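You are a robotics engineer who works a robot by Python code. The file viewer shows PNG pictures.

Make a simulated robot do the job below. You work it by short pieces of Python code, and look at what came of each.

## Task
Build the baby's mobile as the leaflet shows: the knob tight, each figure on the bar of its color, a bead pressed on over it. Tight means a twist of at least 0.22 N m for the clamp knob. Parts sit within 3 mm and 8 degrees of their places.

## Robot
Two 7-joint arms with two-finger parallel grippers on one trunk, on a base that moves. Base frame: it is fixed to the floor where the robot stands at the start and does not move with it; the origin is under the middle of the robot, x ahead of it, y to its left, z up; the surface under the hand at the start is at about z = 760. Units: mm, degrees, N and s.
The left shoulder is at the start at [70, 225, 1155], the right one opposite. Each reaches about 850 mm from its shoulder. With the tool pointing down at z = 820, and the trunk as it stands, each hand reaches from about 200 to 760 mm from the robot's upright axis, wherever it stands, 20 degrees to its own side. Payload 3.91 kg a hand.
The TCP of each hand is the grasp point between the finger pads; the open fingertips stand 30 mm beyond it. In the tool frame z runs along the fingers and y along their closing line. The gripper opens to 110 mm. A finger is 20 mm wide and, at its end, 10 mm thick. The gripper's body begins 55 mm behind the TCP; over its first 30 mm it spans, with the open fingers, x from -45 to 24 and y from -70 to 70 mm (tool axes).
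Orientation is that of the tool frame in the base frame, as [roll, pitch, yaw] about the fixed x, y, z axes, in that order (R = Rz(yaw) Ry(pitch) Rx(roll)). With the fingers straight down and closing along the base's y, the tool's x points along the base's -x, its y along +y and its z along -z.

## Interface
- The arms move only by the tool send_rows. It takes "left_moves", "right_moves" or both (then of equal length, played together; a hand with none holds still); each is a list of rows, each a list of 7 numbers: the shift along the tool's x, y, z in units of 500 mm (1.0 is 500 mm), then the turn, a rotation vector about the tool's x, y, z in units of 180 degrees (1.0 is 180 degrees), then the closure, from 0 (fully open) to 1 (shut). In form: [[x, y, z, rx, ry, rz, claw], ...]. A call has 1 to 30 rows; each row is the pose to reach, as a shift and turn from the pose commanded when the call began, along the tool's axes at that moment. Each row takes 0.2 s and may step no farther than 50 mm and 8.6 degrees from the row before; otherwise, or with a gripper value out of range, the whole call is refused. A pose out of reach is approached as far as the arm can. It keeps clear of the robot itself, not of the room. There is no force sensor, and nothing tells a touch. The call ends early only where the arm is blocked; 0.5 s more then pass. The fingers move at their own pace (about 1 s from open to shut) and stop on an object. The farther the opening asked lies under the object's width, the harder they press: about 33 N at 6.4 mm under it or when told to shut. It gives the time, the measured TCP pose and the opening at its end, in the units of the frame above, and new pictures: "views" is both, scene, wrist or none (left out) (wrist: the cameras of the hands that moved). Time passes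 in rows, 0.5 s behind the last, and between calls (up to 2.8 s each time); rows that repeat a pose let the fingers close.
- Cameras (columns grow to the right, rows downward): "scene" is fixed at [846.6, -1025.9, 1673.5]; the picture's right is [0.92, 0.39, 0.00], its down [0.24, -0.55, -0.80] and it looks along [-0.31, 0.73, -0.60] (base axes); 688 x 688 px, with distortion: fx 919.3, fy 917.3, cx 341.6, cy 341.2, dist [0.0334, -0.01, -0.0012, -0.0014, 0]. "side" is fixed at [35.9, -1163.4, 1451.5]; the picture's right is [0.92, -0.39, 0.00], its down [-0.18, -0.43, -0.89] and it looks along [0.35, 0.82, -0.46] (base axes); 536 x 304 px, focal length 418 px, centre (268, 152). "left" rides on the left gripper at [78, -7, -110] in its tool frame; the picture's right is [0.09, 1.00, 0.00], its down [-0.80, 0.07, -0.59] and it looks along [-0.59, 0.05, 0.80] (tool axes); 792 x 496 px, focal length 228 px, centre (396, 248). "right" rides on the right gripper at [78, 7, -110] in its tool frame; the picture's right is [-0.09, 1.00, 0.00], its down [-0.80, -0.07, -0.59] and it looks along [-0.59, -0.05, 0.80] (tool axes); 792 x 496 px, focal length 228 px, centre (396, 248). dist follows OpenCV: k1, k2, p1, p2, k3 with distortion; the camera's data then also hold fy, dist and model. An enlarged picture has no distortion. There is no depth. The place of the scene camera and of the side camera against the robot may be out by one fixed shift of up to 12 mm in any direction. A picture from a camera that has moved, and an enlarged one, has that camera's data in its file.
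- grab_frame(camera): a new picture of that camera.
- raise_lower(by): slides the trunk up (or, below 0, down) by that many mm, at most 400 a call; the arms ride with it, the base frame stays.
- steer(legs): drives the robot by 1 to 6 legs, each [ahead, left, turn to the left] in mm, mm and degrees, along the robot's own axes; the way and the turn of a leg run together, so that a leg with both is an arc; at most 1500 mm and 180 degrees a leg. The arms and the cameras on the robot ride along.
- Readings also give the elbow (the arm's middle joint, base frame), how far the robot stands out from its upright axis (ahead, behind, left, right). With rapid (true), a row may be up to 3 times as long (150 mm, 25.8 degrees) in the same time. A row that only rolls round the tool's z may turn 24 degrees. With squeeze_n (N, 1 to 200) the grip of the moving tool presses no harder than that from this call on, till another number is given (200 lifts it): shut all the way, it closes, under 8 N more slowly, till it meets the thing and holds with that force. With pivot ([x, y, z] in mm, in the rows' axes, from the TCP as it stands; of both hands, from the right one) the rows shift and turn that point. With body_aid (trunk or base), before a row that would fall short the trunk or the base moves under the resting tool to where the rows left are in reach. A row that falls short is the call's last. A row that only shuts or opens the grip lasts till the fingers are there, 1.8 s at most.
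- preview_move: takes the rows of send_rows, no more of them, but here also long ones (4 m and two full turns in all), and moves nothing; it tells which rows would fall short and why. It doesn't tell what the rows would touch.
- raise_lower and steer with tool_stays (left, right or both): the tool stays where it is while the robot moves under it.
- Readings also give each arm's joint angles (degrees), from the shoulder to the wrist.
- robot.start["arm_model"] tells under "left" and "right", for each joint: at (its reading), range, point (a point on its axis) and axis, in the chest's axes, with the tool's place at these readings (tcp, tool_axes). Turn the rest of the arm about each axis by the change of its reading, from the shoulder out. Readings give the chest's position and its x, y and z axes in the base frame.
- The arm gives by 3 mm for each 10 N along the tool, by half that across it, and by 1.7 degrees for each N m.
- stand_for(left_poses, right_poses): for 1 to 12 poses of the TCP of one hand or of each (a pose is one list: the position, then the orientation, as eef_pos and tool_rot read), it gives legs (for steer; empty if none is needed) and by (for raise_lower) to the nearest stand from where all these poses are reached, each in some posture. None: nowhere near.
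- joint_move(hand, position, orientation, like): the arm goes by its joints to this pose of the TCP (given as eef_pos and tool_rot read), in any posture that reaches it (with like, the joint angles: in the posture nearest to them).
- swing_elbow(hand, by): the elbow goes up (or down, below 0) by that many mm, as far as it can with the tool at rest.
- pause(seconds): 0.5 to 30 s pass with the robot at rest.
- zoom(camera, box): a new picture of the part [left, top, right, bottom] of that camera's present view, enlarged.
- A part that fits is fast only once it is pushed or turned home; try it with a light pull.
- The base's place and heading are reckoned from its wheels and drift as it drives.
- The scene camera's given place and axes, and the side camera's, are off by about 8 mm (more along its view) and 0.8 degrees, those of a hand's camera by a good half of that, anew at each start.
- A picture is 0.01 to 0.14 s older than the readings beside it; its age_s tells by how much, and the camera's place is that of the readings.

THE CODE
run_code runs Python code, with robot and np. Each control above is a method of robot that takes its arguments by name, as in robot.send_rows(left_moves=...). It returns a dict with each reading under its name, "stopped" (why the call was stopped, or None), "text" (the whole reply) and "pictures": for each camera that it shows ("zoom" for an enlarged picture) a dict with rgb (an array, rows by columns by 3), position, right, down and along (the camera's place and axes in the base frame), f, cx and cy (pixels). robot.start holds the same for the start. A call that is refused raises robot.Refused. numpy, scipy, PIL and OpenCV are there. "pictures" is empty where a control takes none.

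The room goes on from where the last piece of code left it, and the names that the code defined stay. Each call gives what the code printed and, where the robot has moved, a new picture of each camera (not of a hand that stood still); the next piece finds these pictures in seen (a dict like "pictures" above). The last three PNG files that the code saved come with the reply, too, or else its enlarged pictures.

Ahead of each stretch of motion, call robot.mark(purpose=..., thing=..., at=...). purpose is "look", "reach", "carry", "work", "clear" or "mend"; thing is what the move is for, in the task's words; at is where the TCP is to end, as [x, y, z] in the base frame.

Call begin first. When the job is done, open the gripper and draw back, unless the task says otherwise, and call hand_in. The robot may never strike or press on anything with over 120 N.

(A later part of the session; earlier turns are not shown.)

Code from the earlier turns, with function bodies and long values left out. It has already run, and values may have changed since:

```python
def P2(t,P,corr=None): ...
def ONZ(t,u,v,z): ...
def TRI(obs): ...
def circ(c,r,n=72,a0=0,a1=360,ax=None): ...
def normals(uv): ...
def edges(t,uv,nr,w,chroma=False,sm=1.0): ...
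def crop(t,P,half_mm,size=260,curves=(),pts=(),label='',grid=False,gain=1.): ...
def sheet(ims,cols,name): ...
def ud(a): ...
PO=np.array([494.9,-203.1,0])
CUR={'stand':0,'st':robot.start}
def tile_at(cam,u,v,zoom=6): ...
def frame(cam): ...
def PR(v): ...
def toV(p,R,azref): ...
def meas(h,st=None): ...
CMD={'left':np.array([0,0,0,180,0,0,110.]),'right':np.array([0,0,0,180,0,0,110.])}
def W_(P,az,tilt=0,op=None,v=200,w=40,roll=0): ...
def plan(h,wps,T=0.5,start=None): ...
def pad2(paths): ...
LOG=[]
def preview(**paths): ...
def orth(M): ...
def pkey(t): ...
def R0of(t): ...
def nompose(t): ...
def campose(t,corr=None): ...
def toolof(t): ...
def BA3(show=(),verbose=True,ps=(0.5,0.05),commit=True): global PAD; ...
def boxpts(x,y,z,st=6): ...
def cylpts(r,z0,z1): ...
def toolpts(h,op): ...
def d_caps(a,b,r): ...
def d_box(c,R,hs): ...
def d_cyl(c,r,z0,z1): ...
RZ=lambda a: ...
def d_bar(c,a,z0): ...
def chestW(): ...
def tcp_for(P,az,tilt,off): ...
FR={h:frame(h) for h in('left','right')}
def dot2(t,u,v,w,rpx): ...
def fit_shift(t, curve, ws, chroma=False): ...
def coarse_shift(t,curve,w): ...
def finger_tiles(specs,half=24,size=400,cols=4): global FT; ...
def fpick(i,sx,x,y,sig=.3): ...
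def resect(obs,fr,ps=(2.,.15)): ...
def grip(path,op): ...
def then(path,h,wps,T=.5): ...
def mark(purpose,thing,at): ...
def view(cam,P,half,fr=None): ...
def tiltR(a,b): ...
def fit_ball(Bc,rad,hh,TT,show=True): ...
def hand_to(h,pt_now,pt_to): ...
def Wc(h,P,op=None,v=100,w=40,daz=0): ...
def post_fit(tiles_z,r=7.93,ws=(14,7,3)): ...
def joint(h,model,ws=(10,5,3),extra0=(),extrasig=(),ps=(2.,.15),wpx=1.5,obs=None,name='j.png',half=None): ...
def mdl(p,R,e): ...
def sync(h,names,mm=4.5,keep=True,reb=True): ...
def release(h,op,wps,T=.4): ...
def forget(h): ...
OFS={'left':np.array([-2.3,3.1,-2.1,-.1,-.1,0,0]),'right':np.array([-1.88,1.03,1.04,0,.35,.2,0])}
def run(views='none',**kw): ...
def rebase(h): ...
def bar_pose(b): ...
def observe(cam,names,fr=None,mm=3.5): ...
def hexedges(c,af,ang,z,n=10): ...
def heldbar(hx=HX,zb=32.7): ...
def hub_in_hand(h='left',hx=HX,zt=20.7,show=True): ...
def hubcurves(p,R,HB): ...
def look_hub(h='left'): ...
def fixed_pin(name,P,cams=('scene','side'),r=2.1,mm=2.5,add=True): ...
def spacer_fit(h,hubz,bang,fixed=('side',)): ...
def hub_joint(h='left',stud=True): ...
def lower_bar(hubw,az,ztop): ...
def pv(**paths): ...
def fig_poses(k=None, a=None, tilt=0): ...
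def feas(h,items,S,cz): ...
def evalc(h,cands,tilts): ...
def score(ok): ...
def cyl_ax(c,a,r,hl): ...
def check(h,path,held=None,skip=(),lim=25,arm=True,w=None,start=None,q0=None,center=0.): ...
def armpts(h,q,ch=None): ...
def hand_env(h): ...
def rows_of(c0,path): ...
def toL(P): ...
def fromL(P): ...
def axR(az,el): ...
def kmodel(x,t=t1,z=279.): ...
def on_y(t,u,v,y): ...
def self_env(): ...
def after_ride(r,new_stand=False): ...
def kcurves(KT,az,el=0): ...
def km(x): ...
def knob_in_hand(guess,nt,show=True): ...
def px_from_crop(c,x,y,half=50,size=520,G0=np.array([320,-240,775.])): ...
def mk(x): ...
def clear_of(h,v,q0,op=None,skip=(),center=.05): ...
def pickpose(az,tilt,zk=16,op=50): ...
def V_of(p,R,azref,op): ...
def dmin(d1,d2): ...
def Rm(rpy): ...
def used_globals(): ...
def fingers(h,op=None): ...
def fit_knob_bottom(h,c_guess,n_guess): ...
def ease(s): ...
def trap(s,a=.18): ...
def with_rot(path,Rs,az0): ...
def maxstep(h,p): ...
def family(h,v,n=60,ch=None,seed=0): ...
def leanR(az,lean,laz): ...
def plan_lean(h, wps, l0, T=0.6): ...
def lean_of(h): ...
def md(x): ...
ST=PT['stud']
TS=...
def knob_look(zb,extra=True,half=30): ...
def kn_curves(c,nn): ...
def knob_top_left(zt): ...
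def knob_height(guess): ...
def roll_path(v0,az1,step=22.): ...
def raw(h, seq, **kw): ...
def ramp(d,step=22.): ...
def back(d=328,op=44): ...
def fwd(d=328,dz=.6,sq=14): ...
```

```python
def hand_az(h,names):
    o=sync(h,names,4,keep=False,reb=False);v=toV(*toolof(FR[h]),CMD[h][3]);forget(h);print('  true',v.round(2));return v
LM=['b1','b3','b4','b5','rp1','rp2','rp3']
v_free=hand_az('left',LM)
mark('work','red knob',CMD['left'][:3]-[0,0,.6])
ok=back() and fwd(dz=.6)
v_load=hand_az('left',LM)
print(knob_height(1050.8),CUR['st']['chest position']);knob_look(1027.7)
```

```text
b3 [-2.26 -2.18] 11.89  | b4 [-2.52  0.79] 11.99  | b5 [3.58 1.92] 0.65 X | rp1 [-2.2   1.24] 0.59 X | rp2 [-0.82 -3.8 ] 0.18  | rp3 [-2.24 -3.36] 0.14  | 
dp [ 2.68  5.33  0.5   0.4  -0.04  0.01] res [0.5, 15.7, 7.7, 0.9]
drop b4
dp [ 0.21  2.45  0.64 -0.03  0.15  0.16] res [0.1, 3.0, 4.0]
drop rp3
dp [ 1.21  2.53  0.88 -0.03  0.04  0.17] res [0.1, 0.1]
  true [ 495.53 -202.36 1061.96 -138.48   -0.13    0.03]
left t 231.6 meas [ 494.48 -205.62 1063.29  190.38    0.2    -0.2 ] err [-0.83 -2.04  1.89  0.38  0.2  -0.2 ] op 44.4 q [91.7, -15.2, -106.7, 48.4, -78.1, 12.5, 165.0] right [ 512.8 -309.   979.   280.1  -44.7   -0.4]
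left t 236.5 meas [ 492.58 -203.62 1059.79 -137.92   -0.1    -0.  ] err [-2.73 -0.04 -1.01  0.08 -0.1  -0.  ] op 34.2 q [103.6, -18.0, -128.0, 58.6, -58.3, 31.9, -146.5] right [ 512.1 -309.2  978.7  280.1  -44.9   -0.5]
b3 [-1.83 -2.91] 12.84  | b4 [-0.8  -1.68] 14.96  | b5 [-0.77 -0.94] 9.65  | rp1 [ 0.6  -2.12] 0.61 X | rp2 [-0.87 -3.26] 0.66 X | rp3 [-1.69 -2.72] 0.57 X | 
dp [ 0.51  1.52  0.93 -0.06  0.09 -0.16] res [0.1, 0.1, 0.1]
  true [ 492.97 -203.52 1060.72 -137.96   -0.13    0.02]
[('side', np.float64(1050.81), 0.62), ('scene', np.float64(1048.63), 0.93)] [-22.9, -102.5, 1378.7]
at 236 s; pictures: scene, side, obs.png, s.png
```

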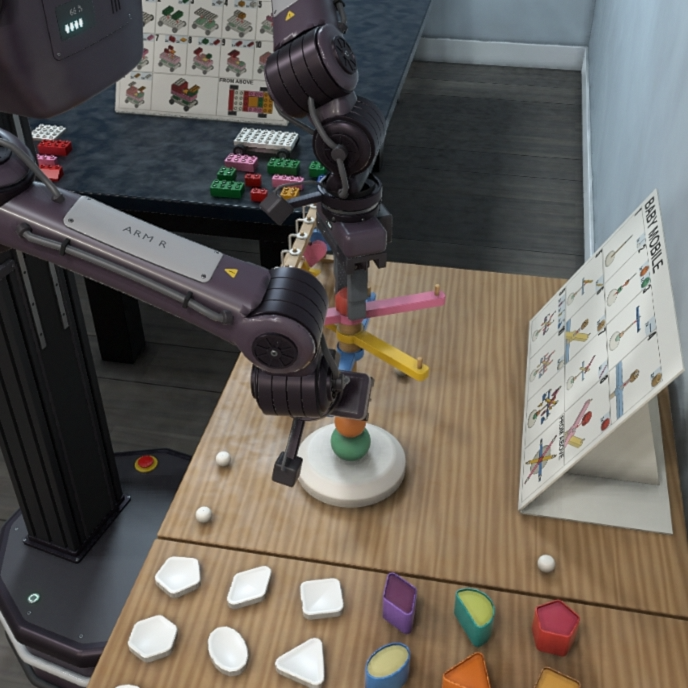

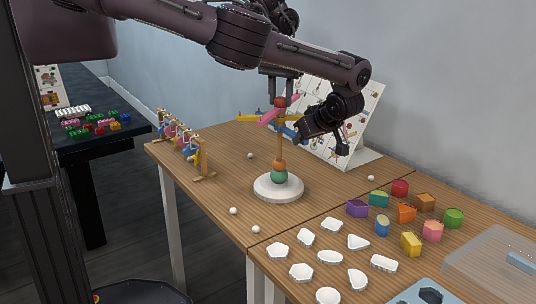

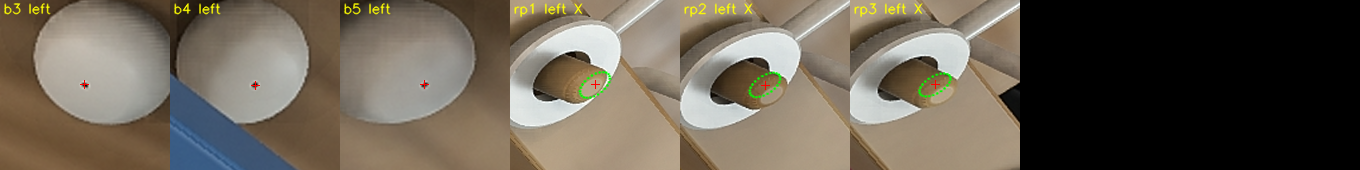

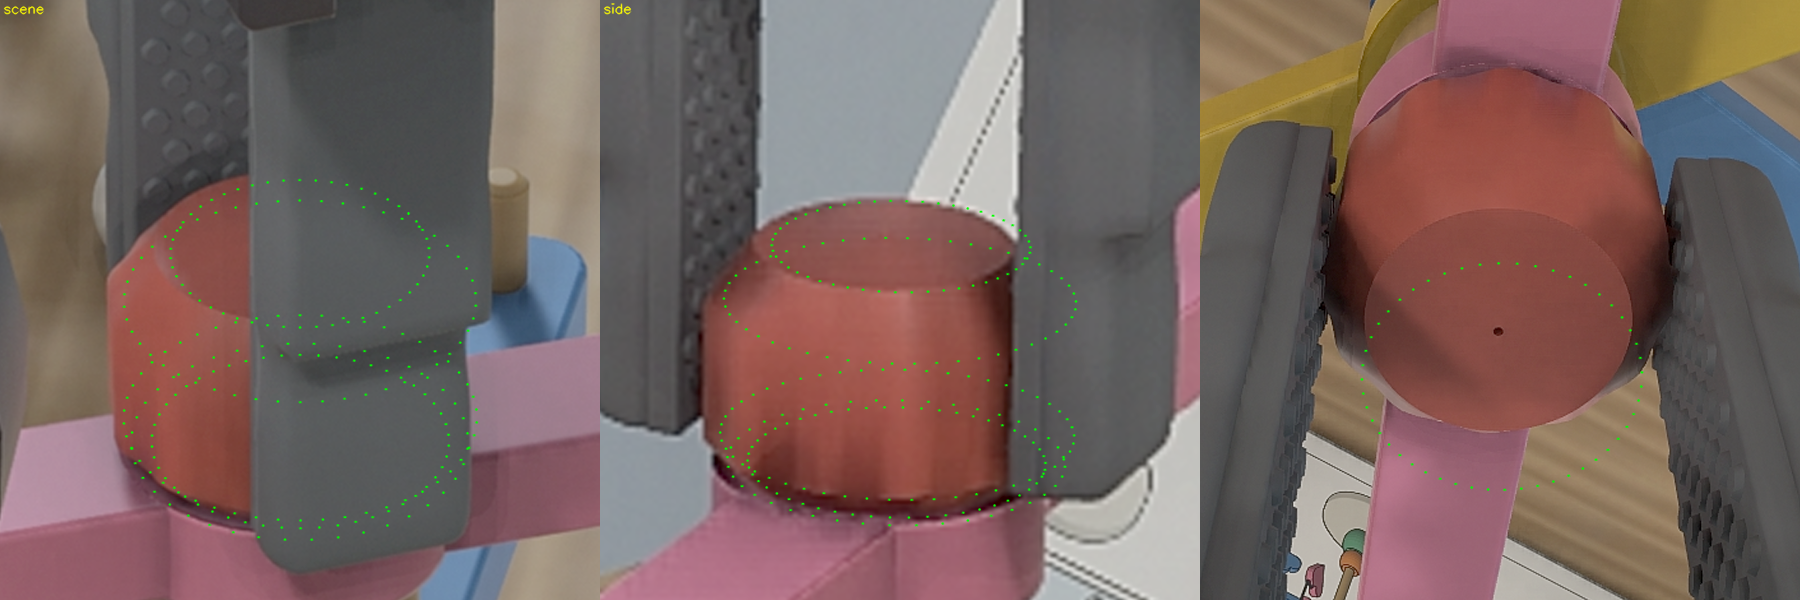

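```python
im0=crop(TS['left'],toolof(FR['left'])[0]+toolof(FR['left'])[1]@[0,0,15],26,600,gain=1.6)
mark('work','red knob',CMD['left'][:3])
ok=raw('left',[(0,9,0),(0,18,0)],squeeze_n=14)
LM=['b1','b2','b3','b4','b5']
v2=hand_az('left',LM);print('lag',v2[3]-CMD['left'][3])
def knob_im():
    FR['left']=frame('left');p,R=toolof(FR['left']);return crop(view('left',p+R@[0,0,15],30),p+R@[0,0,15],26,600,gain=1.6)
im1=knob_im();G=np.array([*ST[:2],1040.]);sheet([im0,im1,crop(view('side',G,30),G,26,600,gain=1.4)],3,'s.png')
```

```text
left t 237.2 meas [ 492.78 -204.02 1061.09 -155.82    0.2    -0.1 ] err [-2.53 -0.44  0.29  0.18  0.2  -0.1 ] op 34.2 q [105.9, -19.1, -132.1, 60.2, -53.1, 35.3, -160.4] right [ 512.3 -309.2  978.8  280.   -44.9   -0.5]
b3 [2.65 2.92] 0.88 X | b4 [-2.1   0.02] 14.13  | b5 [-2.45  1.83] 9.64  | 
dp [ 1.59  0.83 -0.45 -0.06  0.1  -0.36] res [0.4, 0.3]
  true [ 492.38 -203.77 1061.42 -155.64    0.03    0.03]
lag 0.3589472395422604
at 237 s; pictures: scene, left, side, obs.png, s.png
```

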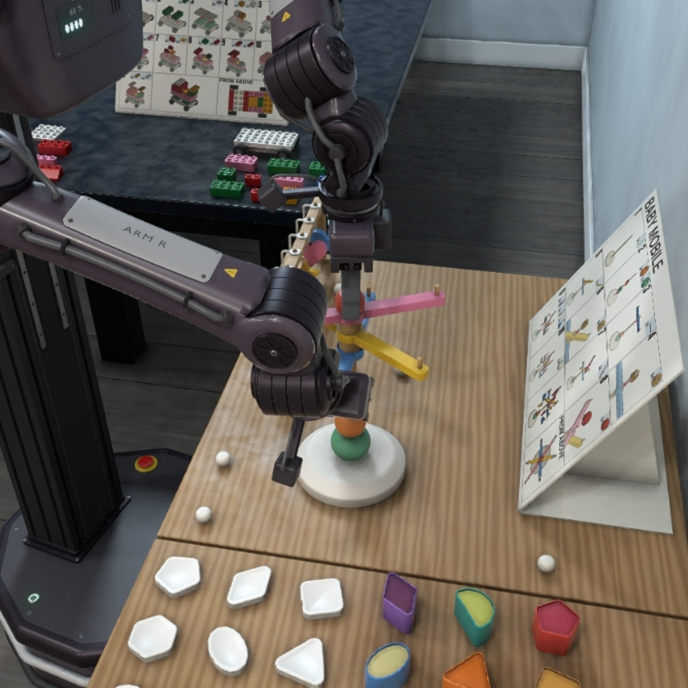

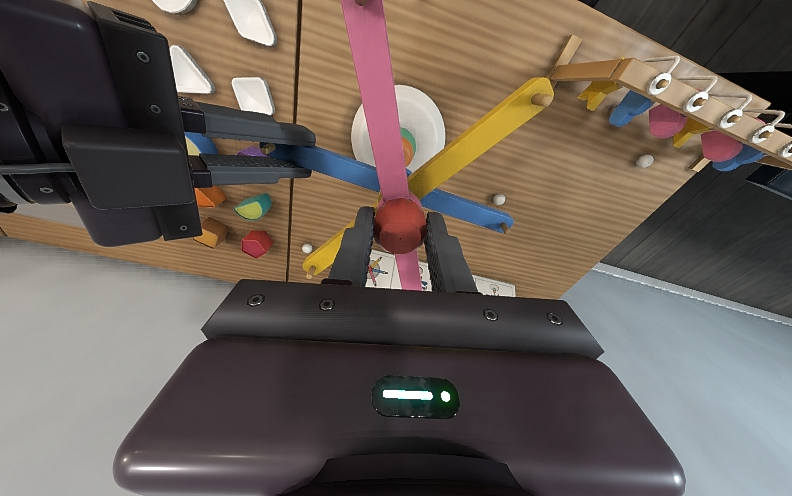

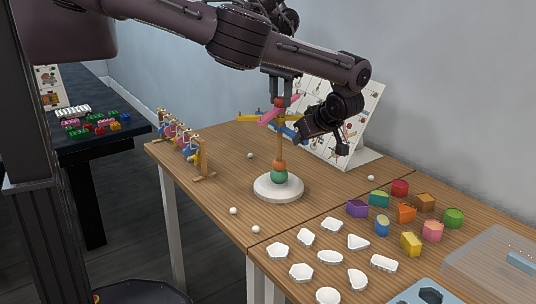

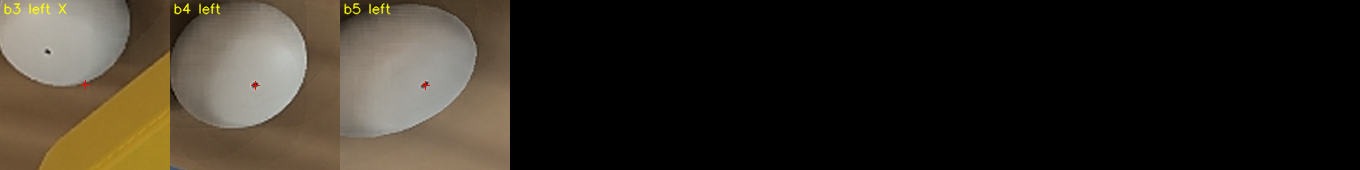

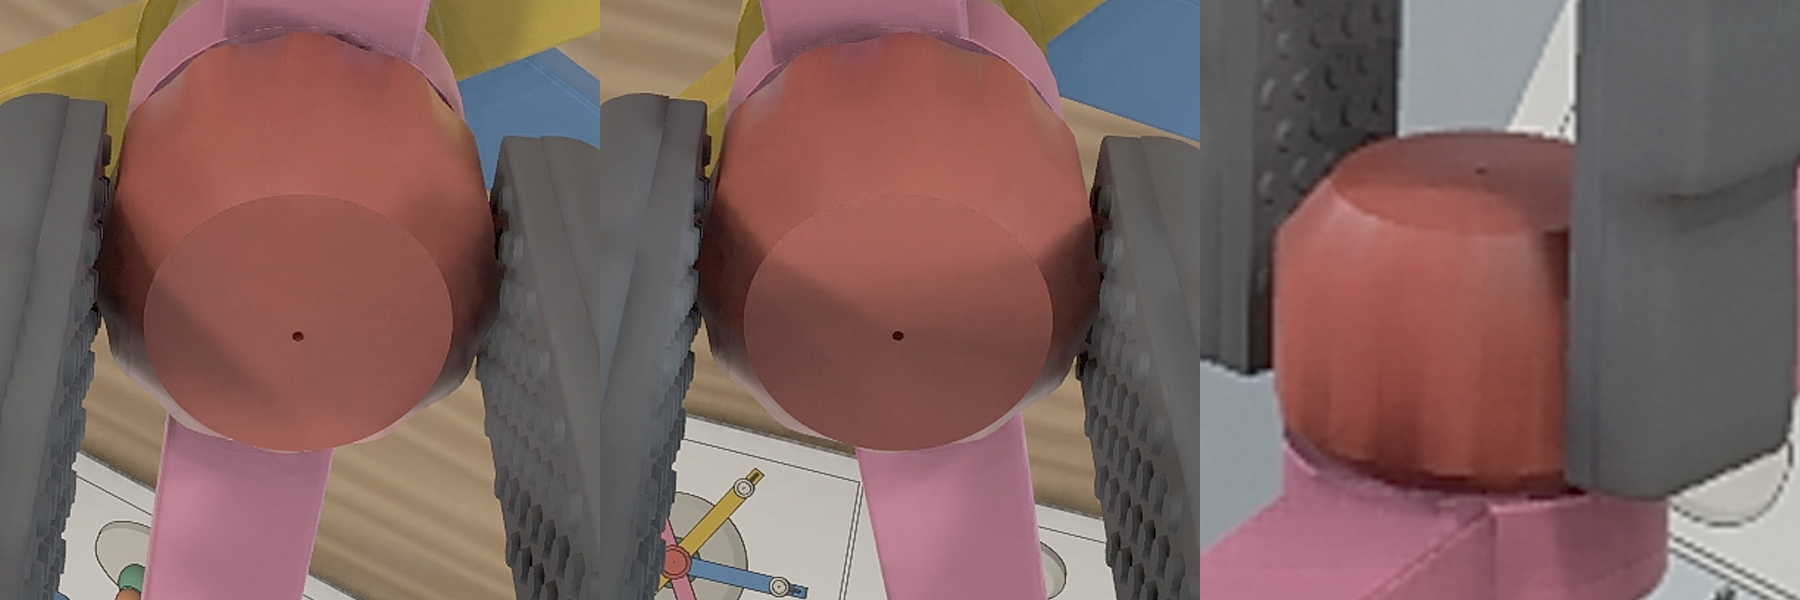

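```python
mark('work','red knob',CMD['left'][:3])
ok=back(231.4)
def hand_az(h,names,mm=6):
    o=sync(h,names,mm,keep=False,reb=False);v=toV(*toolof(FR[h]),CMD[h][3]);forget(h);print('  true',v.round(2),'lag',round(v[3]-CMD[h][3],2));return v
v0=hand_az('left',LM);im0=knob_im()
ok=raw('left',[(0,0,0)]+[(0,a,0) for a in ramp(60,20)],squeeze_n=14)
v1=hand_az('left',LM);im1=knob_im();sheet([im0,im1,crop(view('side',G,30),G,26,600,gain=1.4)],3,'s.png')
```

```text
left t 241.1 meas [ 493.28 -202.82 1062.49   75.58    0.      0.11] err [-2.03  0.76  1.69  0.18  0.    0.11] op 44.4 q [93.3, -15.3, -110.2, 50.0, -75.4, 15.7, 52.4] right [ 512.3 -309.3  978.9  280.2  -45.1   -0.3]
b1 [0.1  4.89] 0.15 X | b2 [-3.05  2.66] 0.29 X | b3 [-1.53  1.4 ] 15.19  | 
dp [ 0.52 -0.7  -0.71  0.04  0.04 -0.01] res [0.0]
  true [ 494.23 -202.91 1061.24   75.57   -0.07   -0.04] lag 0.17
left t 243.4 meas [ 492.58 -203.52 1060.19   15.58   -0.3     0.1 ] err [-2.73  0.06 -0.61  0.18 -0.3   0.1 ] op 35.3 q [100.5, -17.3, -123.3, 55.4, -64.1, 28.5, 2.0] right [ 512.1 -309.3  979.   279.9  -44.9   -0.2]
b1 [-4.01 -1.39] 0.3 X | b2 [ 2.04 -4.57] 0.35 X | b4 [2.21 0.44] 15.02  | b5 [ 2.25 -0.63] 12.32  | 
dp [-1.01 -0.05 -1.14  0.03  0.03 -0.17] res [0.2, 0.2]
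  true [ 493.82 -203.44 1062.55   15.79   -0.28    0.07] lag 0.39
at 243 s; pictures: scene, left, side, obs.png, s.png
```

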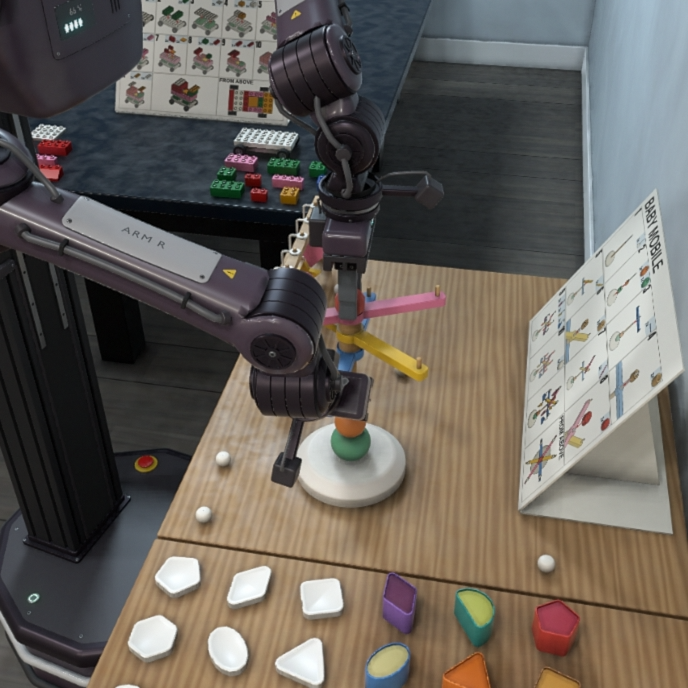

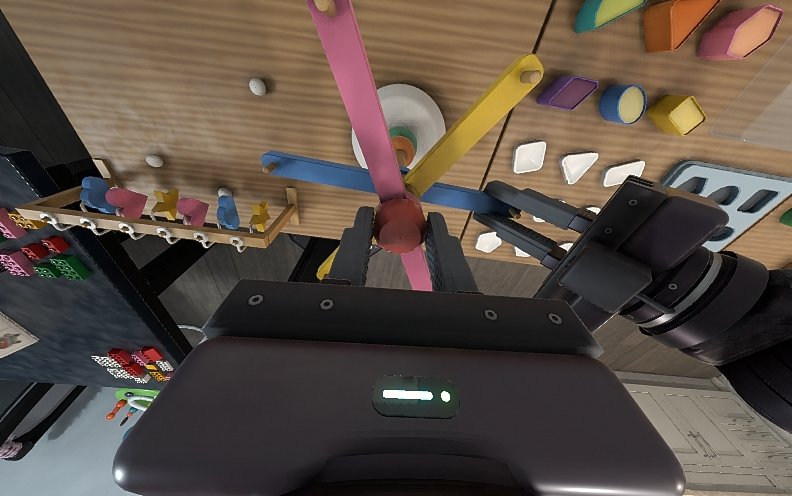

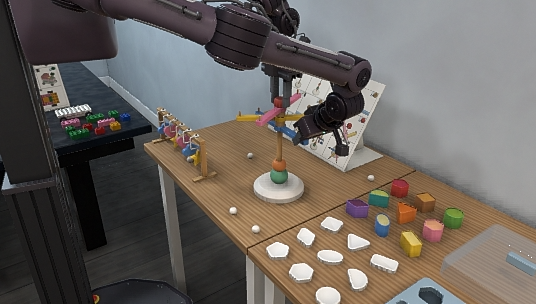

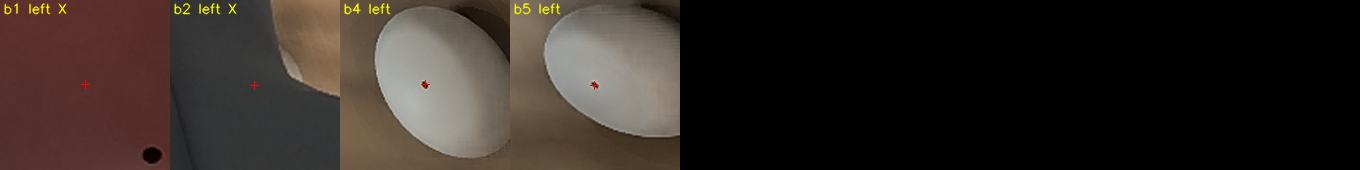

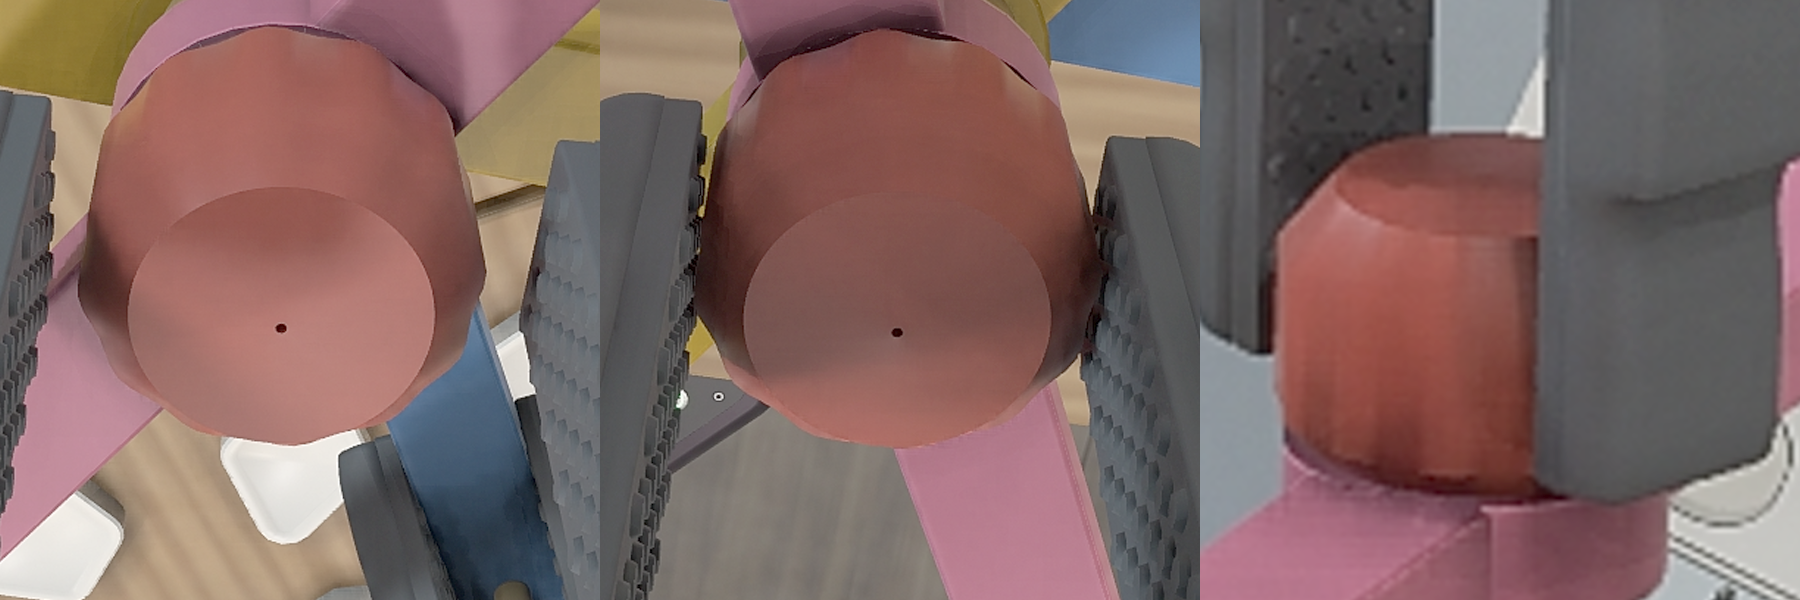

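```python
def turn_more(d,sq=14):
    global im0,im1
    im0=im1;mark('work','red knob',CMD['left'][:3]);ok=raw('left',[(0,a,0) for a in ramp(d,16)],squeeze_n=sq)
    v=hand_az('left',LM);im1=knob_im();sheet([im0,im1,crop(view('side',G,30),G,26,600,gain=1.4)],3,'s.png');return v
v2=turn_more(38.6)
```

```text
left t 245.1 meas [ 493.38 -204.82 1060.69  -23.22   -0.21   -0.  ] err [-1.93 -1.24 -0.11 -0.02 -0.21 -0.  ] op 34.4 q [100.9, -17.3, -124.0, 56.0, -63.1, 28.7, -36.1] right [ 512.4 -309.2  978.8  280.1  -45.    -0.1]
b1 [-0.56  1.02] 12.57  | b2 [-0.71  1.45] 15.94  | b4 [0.61 1.12] 15.05  | b5 [0.13 0.97] 11.77  | 
dp [-0.44 -0.21 -1.19  0.1   0.07 -0.02] res [1.1, 0.6, 0.4, 0.4]
  true [ 495.06 -204.46 1061.41  -23.23   -0.07    0.04] lag -0.03
at 245 s; pictures: scene, left, side, obs.png, s.png
```

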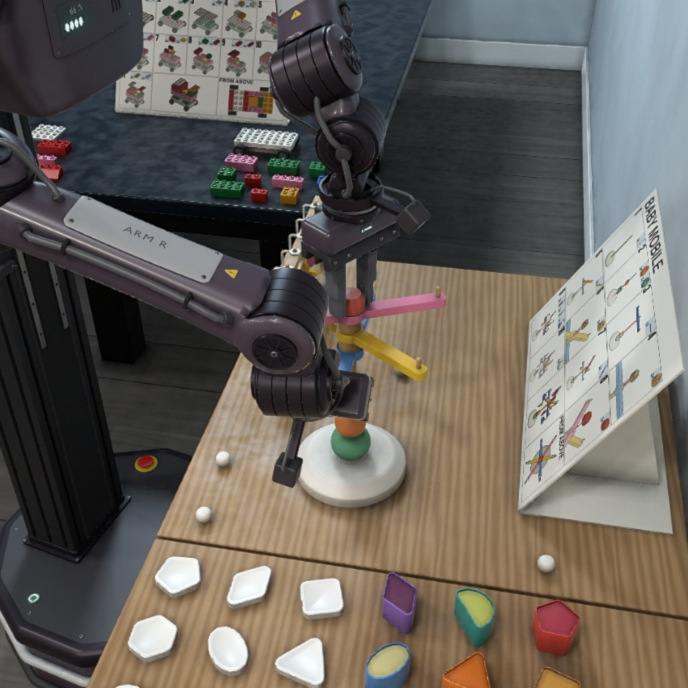

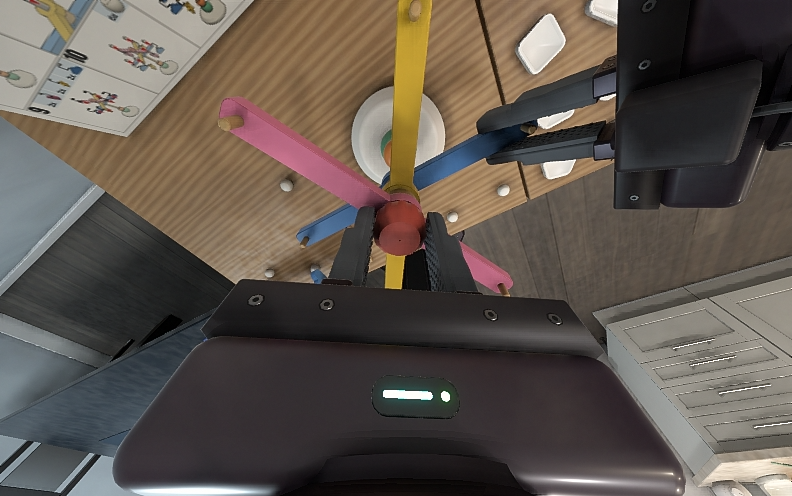

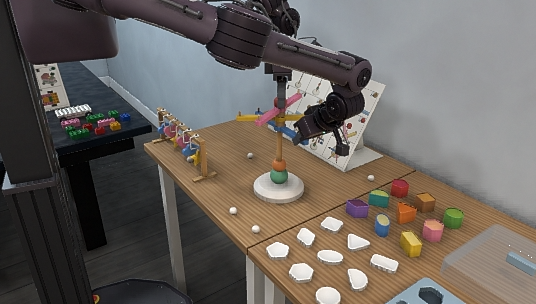

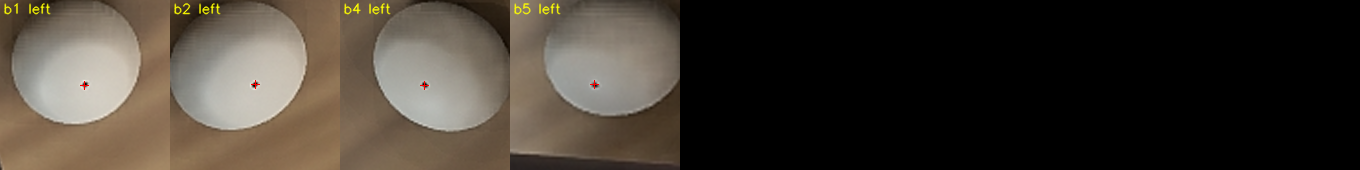

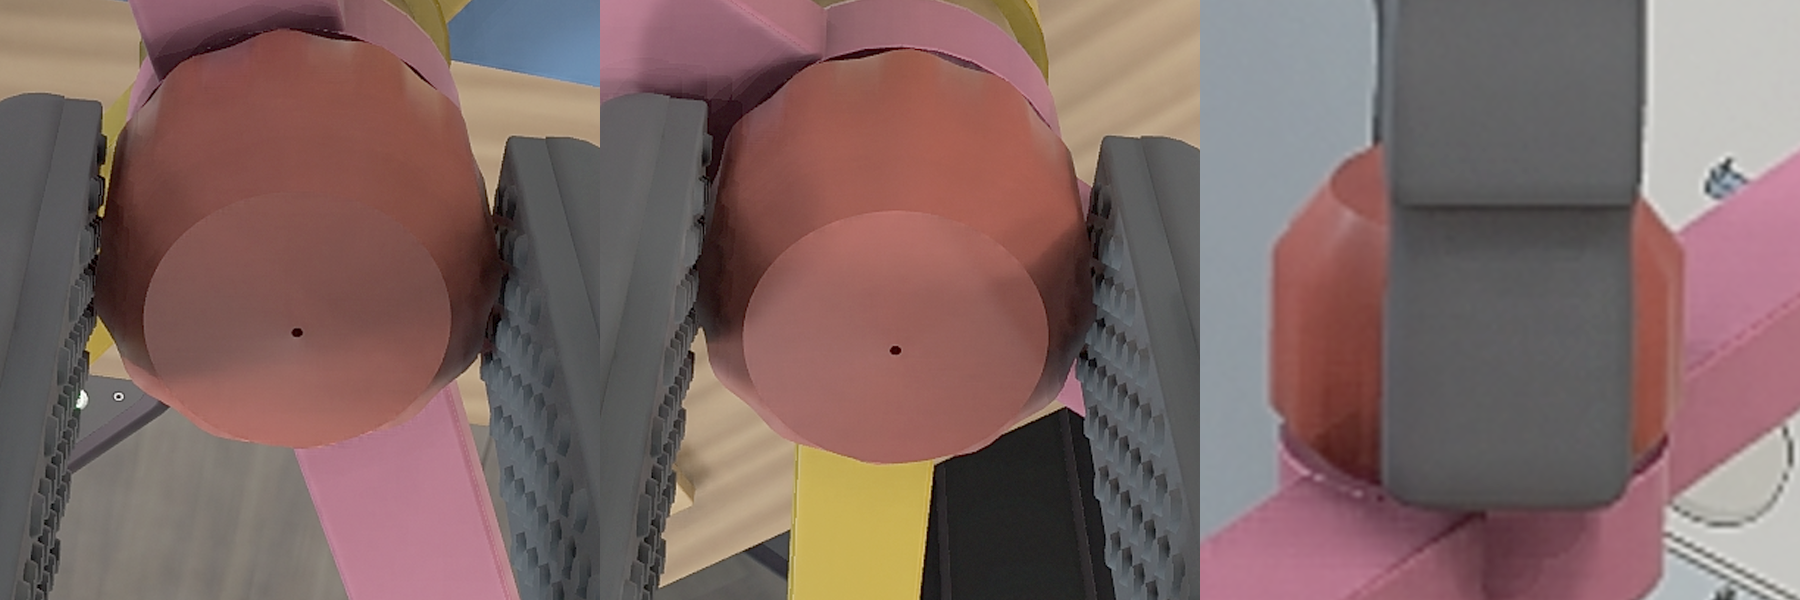

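```python
def lobe_phase(show=False):
    # angular intensity/outline profile of the knob's lower outline in the left camera -> lobe phase in world azimuth
    FR['left']=frame('left');p,R=toolof(FR['left']);x,e=knob_top_left(9.5);t=view('left',p+R@[0,0,15],30)
    c=x+[0,0,20.0];a=np.radians(np.linspace(-62,62,125));P=(c+17.5*np.c_[np.cos(a),np.sin(a),0*a])@R.T+p
    uv=P2(t,P);nr=normals(uv);ee,g=edges(t,uv,nr,12,True);d=((ee-uv)*nr).sum(1);d*=np.sign(((uv-uv.mean(0))*nr).sum(1).mean())
    A=np.c_[np.cos(14*a),np.sin(14*a),np.ones_like(a),a,a*a];w=np.ones_like(a)
    for _ in range(6):
        k=np.linalg.lstsq(A*w[:,None],d*w,rcond=None)[0];w=1/np.sqrt(1+((d-A@k)/1.)**2)
    ph=np.degrees(np.arctan2(k[1],k[0]))/14;print('lobe phase in tool',round(ph,1),'amp',np.hypot(*k[:2]).round(1),'world',round((meas('left')[3]-ph)%(360/14),1),'top',x.round(2));return ph
lobe_phase()
v2=turn_more(38.6);lobe_phase()
```

```text
lobe phase in tool -2.6 amp 0.4 world 5.1 top [-1.16 -0.32  9.88]
left t 246.3 meas [ 493.68 -203.92 1061.19  -61.62   -0.2    -0.2 ] err [-1.63 -0.34  0.39  0.18 -0.2  -0.2 ] op 34.4 q [100.1, -17.5, -123.6, 55.1, -63.8, 28.3, -75.2] right [ 512.1 -309.3  978.8  280.1  -45.    -0.1]
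b1 [0.31 0.89] 17.95  | b2 [0.94 1.28] 15.4  | b4 [-0.34 -2.04] 1.99  | 
dp [ 0.44  0.54 -0.68 -0.05  0.03 -0.51] res [0.4, 0.1, 0.3]
  true [ 493.39 -206.24 1062.66  -61.37   -0.31    0.1 ] lag 0.43
lobe phase in tool 1.0 amp 0.2 world 14.6 top [-1.12 -0.29 10.  ]
at 246 s; pictures: scene, left, side, obs.png, s.png
```

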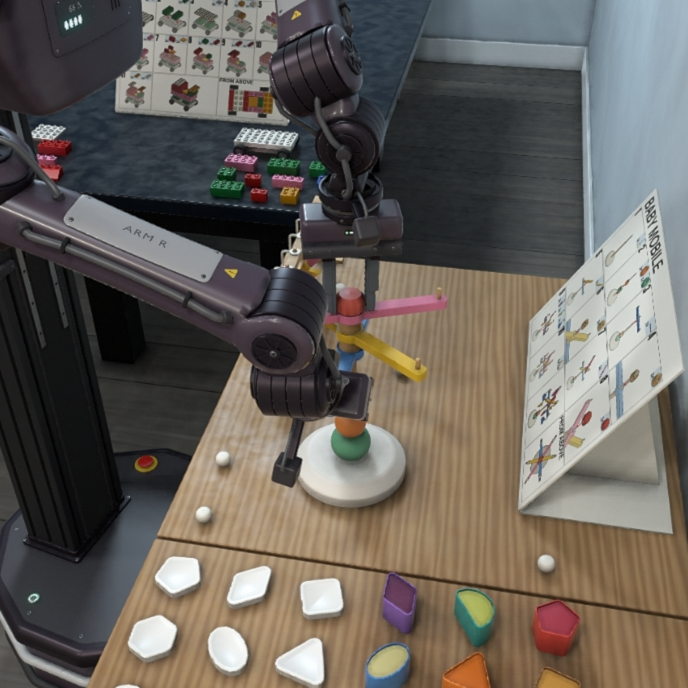

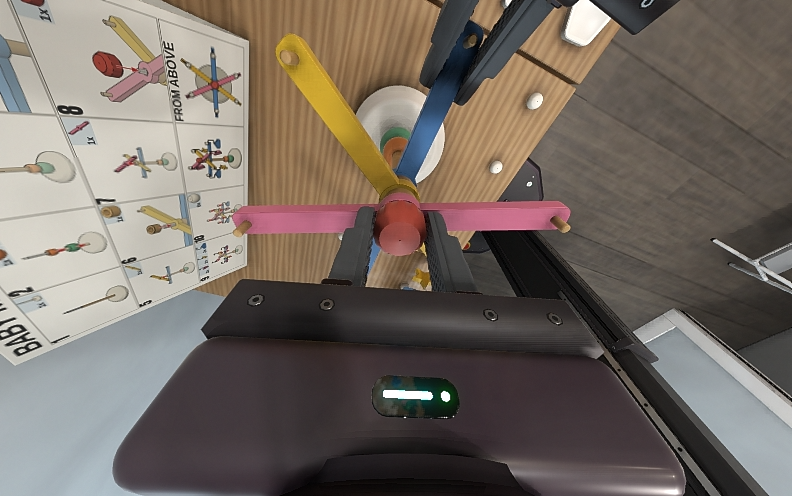

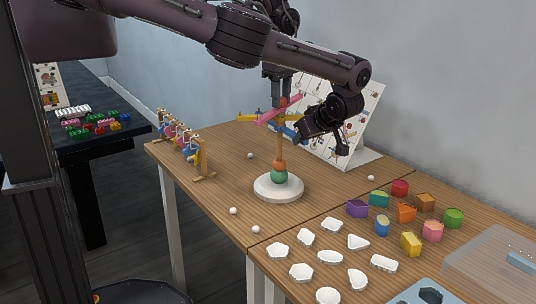

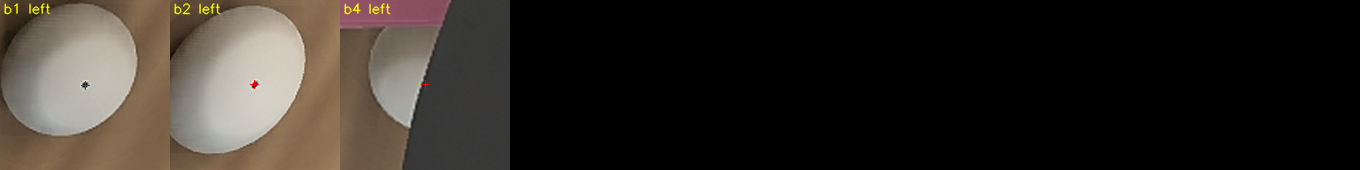

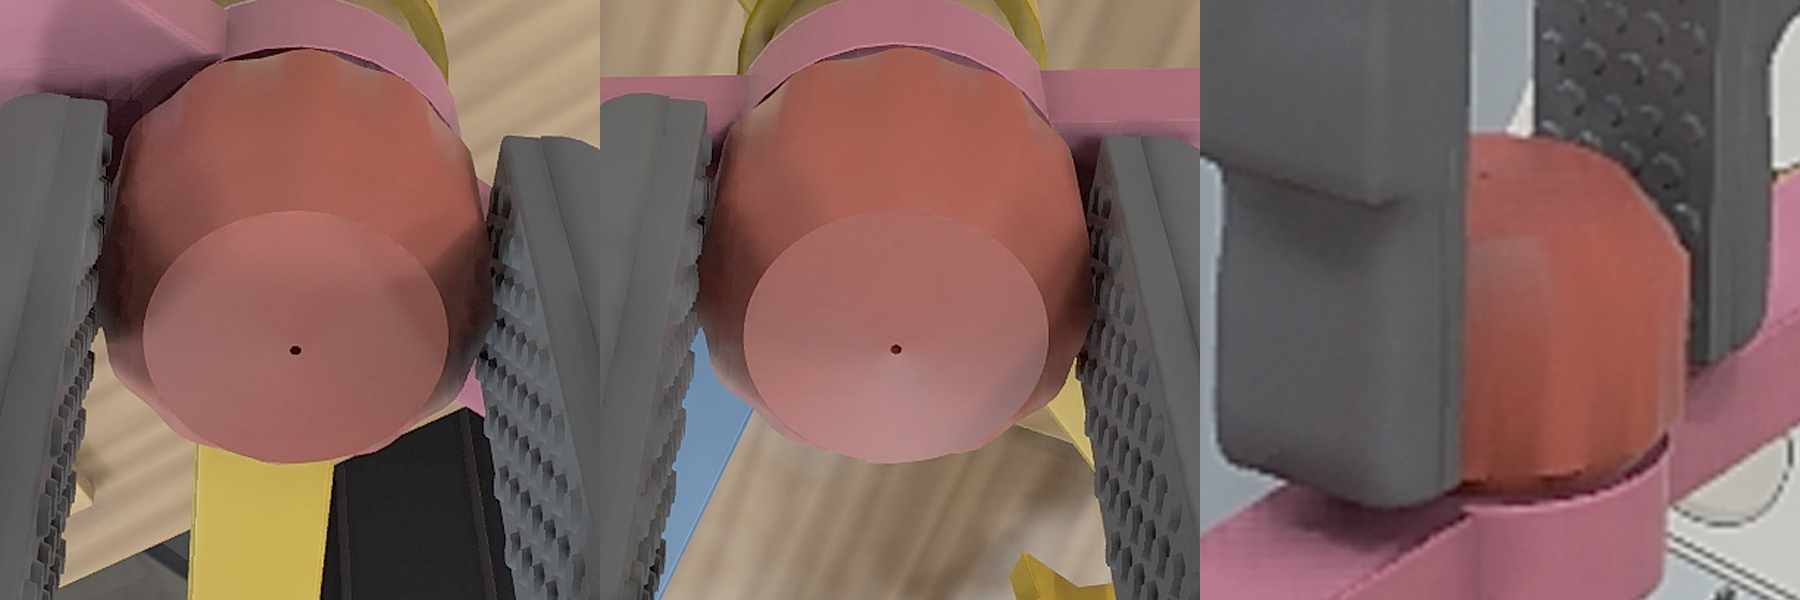

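```python
def bar_angles():
    out={}
    for nm,az,z in(('p40',40.4,1041.7),('p220',220.4,1041.7),('p160',160.4,1013.7),('p340',340.4,1013.7),('p100',100.5,985.8)):
        P=np.array([*PO[:2],z])+109.6*ud(az);out[nm]=P
    ims=[]
    for c in('scene','side'):
        for nm,P in out.items(): ims.append(crop(view(c,P,16),P,16,240,pts=[P],label=nm))
    sheet(ims,5,'pins.png')
v2=turn_more(38.6);bar_angles()
```

```text
left t 247.5 meas [ 492.78 -204.22 1060.89  -99.92   -0.     -0.41] err [-2.53 -0.64  0.09  0.48 -0.   -0.41] op 35.3 q [100.6, -17.5, -123.7, 55.3, -63.9, 28.9, -113.5] right [ 512.2 -309.3  979.   279.8  -45.    -0.3]
b1 [1.36 2.54] 16.93  | b3 [ 1.63 -3.5 ] 13.02  | b4 [3.09 4.97] 0.67 X | 
dp [ 0.13  0.15 -0.69  0.01  0.13 -0.68] res [0.1, 0.1]
  true [ 492.3  -204.58 1061.31  -99.42   -0.19   -0.15] lag 0.98
at 247 s; pictures: scene, left, side, obs.png, s.png, pins.png
```

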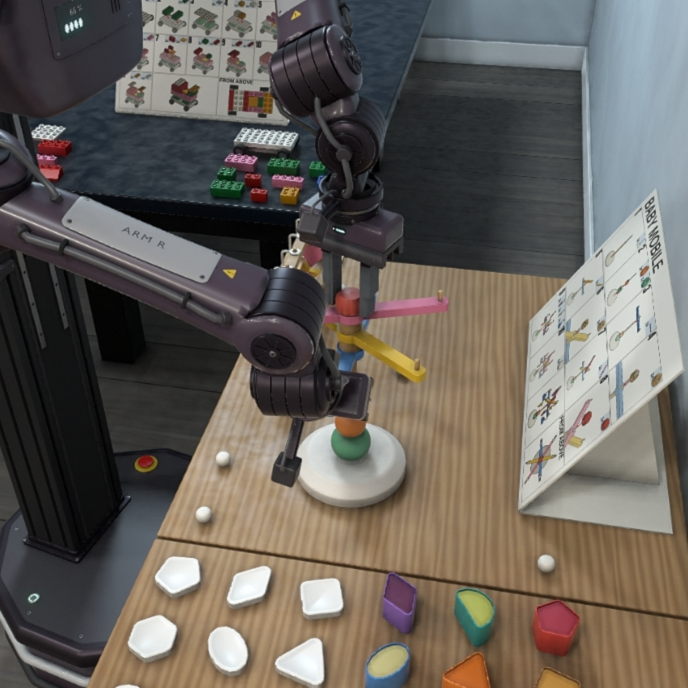

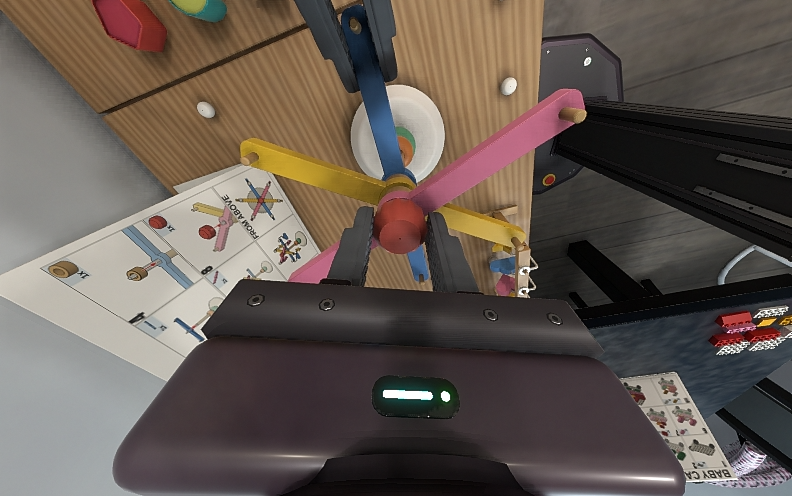

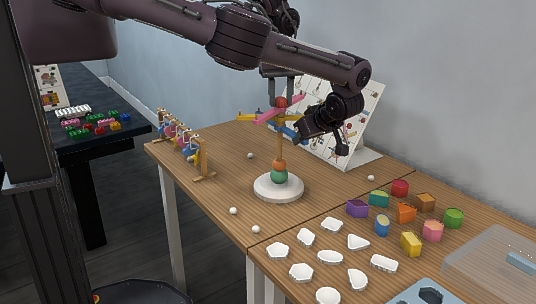

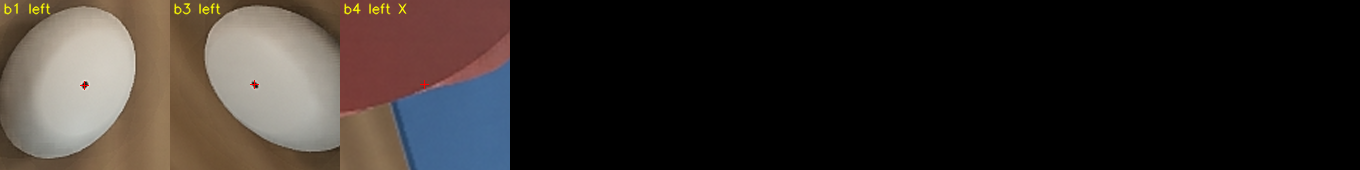

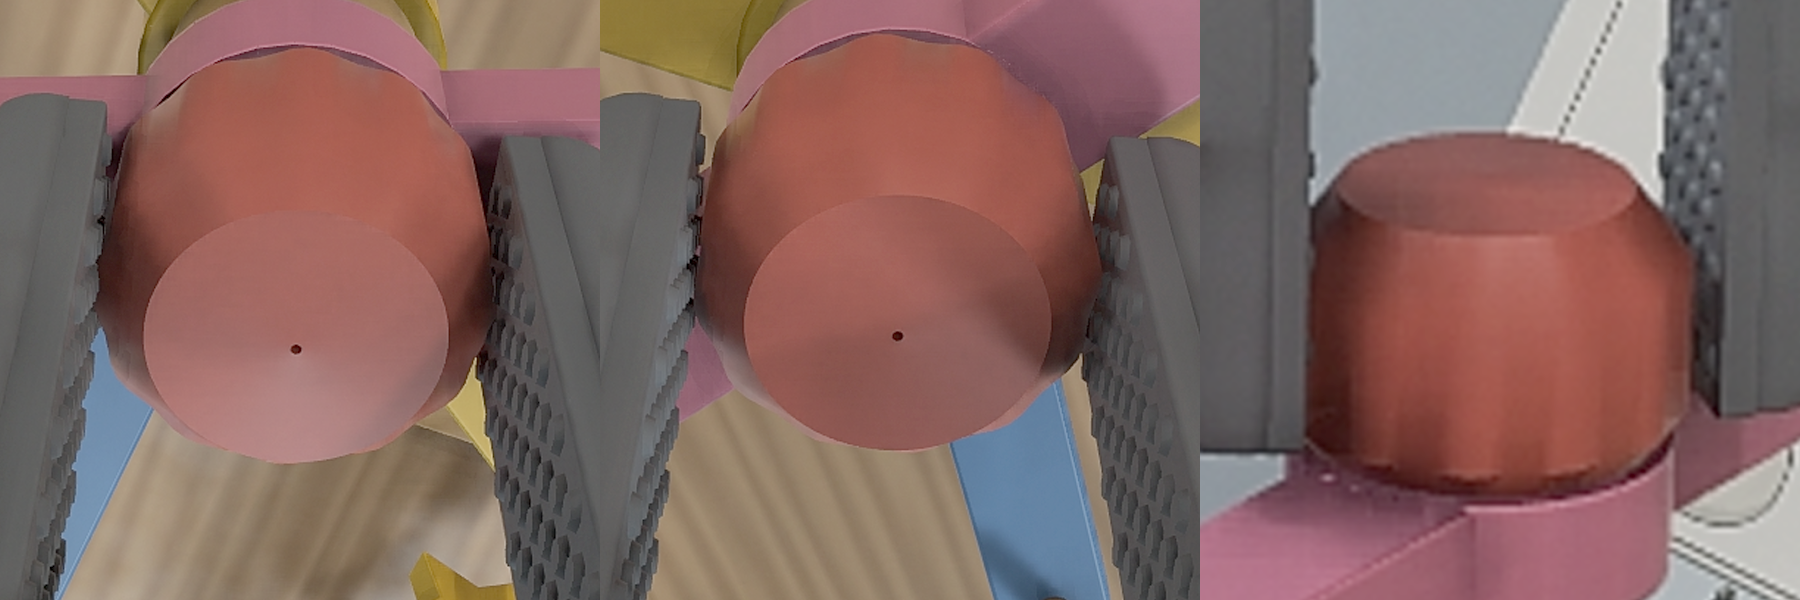

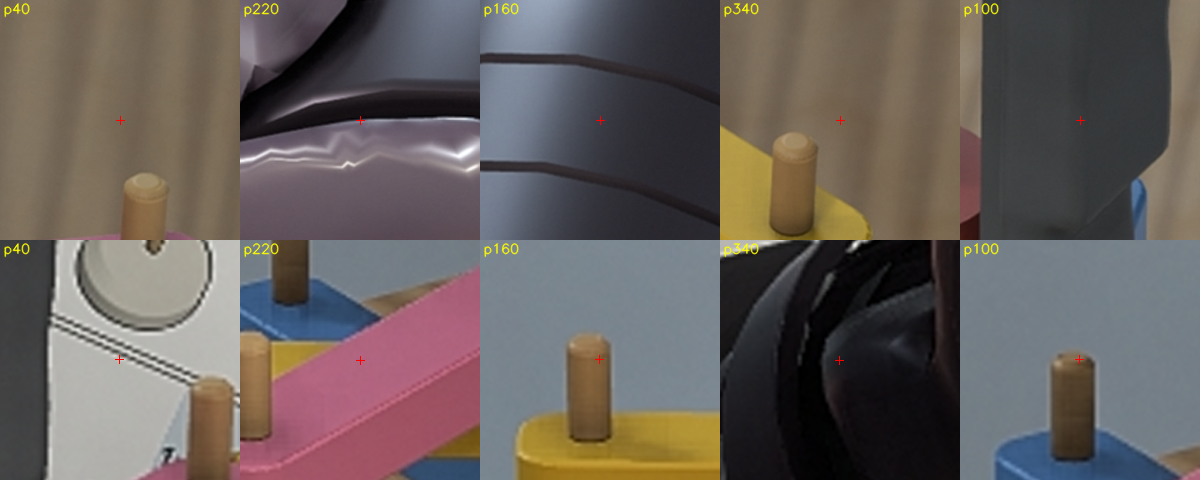

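```python
o=sync('left',['b1','b3'],6,reb=False)
def pin_top(cams,P,mm=4,r=2.1):
    obs=[];ims=[]
    for c in cams:
        t=view(c,P,10);C,R=campose(t);pm=t['f']/((P-C)@R[:,2]);cv=circ(P,r);sh=coarse_shift(t,cv,mm*pm);s2,e=fit_shift(t,cv+sh,(3,2));uv=P2(t,P+sh+s2)[0]
        obs.append((t,*uv));pin_top.ims.append(crop(t,P,10,200,curves=[(cv+sh+s2)[::3]],label=c+' %.2f'%e))
    return obs
pin_top.ims=[];C0=np.array([493.3,-203.8,0]);PIN={}
for nm,az,z,cams in(('p40',32.6,1041.7,('scene','side')),('p220',212.6,1041.7,('left','side')),('p160',156.5,1013.7,('side',)),('p340',336.5,1013.7,('scene','left')),('p100',100,985.8,('side','left')),('p280',280,985.8,('left',))):
    P=C0+[0,0,z]+109.6*ud(az);ob=pin_top(cams,P,3)
    print(nm,[ONZ(*o_,z).round(1) for o_ in ob],TRI(ob) if len(ob)>1 else '')
sheet(pin_top.ims,5,'pins.png')
```

```text
b1 [1.36 2.54] 16.9  | b3 [ 1.63 -3.5 ] 12.97  | 
dp [ 0.13  0.15 -0.69  0.01  0.13 -0.68] res [0.1, 0.1]
p40 [array([ 586.1, -144.9, 1041.7]), array([ 585.9, -145.5, 1041.7])] (array([ 586.10589953, -145.0138166 , 1041.6205665 ]), [0.1, 0.1])
p220 [array([ 399.6, -263.5, 1041.7]), array([ 405.2, -263. , 1041.7])] (array([ 402.92497217, -264.92108646, 1043.90232978]), [1.7, 1.7])
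p160 [array([ 392.7, -159.5, 1013.7])] 
p340 [array([ 594.1, -247.4, 1013.7]), array([ 593. , -247.2, 1013.7])] (array([ 593.73428851, -246.79563409, 1012.97028761]), [0.2, 0.2])
p100 [array([474.4, -97.7, 985.8]), array([472.8, -95.7, 985.8])] (array([473.555374  , -97.6486127 , 986.60246612]), [1.0, 1.0])
p280 [array([ 512.2, -312.3,  985.8])]
at 247 s; pictures: obs.png, pins.png
```

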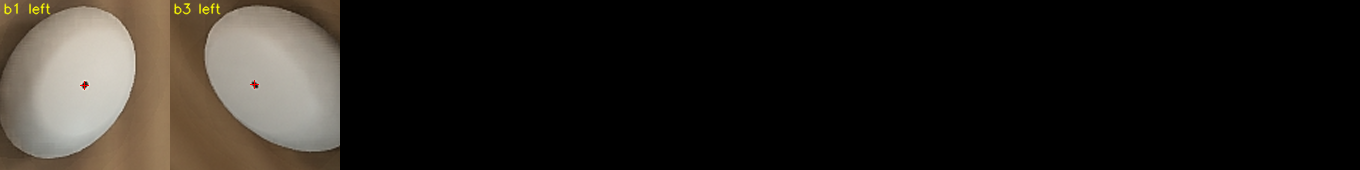

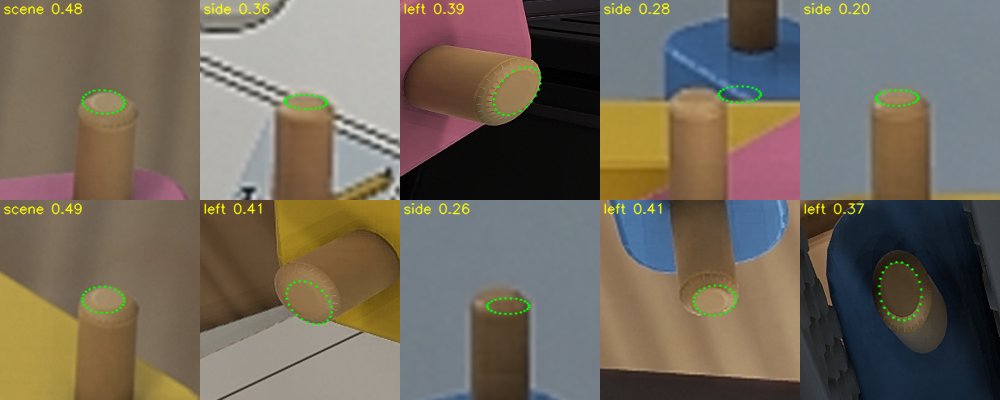

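```python
forget('left')
v3=turn_more(25.7)
print(knob_top_left(9.5))
```

```text
left t 248.5 meas [ 492.98 -202.52 1061.09 -125.52    0.     -0.21] err [-2.33  1.06  0.29  0.58  0.   -0.21] op 34.7 q [101.9, -17.8, -125.6, 56.5, -61.7, 30.4, -137.3] right [ 512.3 -309.3  978.9  279.9  -45.    -0.3]
b1 [-0.07 -0.71] 16.02  | b3 [-1.51 -1.87] 11.64  | b4 [ 2.54 -1.41] 1.38 X | b5 [-0.85  0.49] 9.21  | 
dp [ 0.76  1.32  0.77  0.09  0.06 -0.18] res [0.5, 0.7, 0.7]
  true [ 494.09 -202.77 1061.34 -125.56    0.04   -0.23] lag 0.54
(array([ 1.38972592, -0.25509068,  9.87395511]), 0.09863344832156376)
at 249 s; pictures: scene, left, side, obs.png, s.png
```

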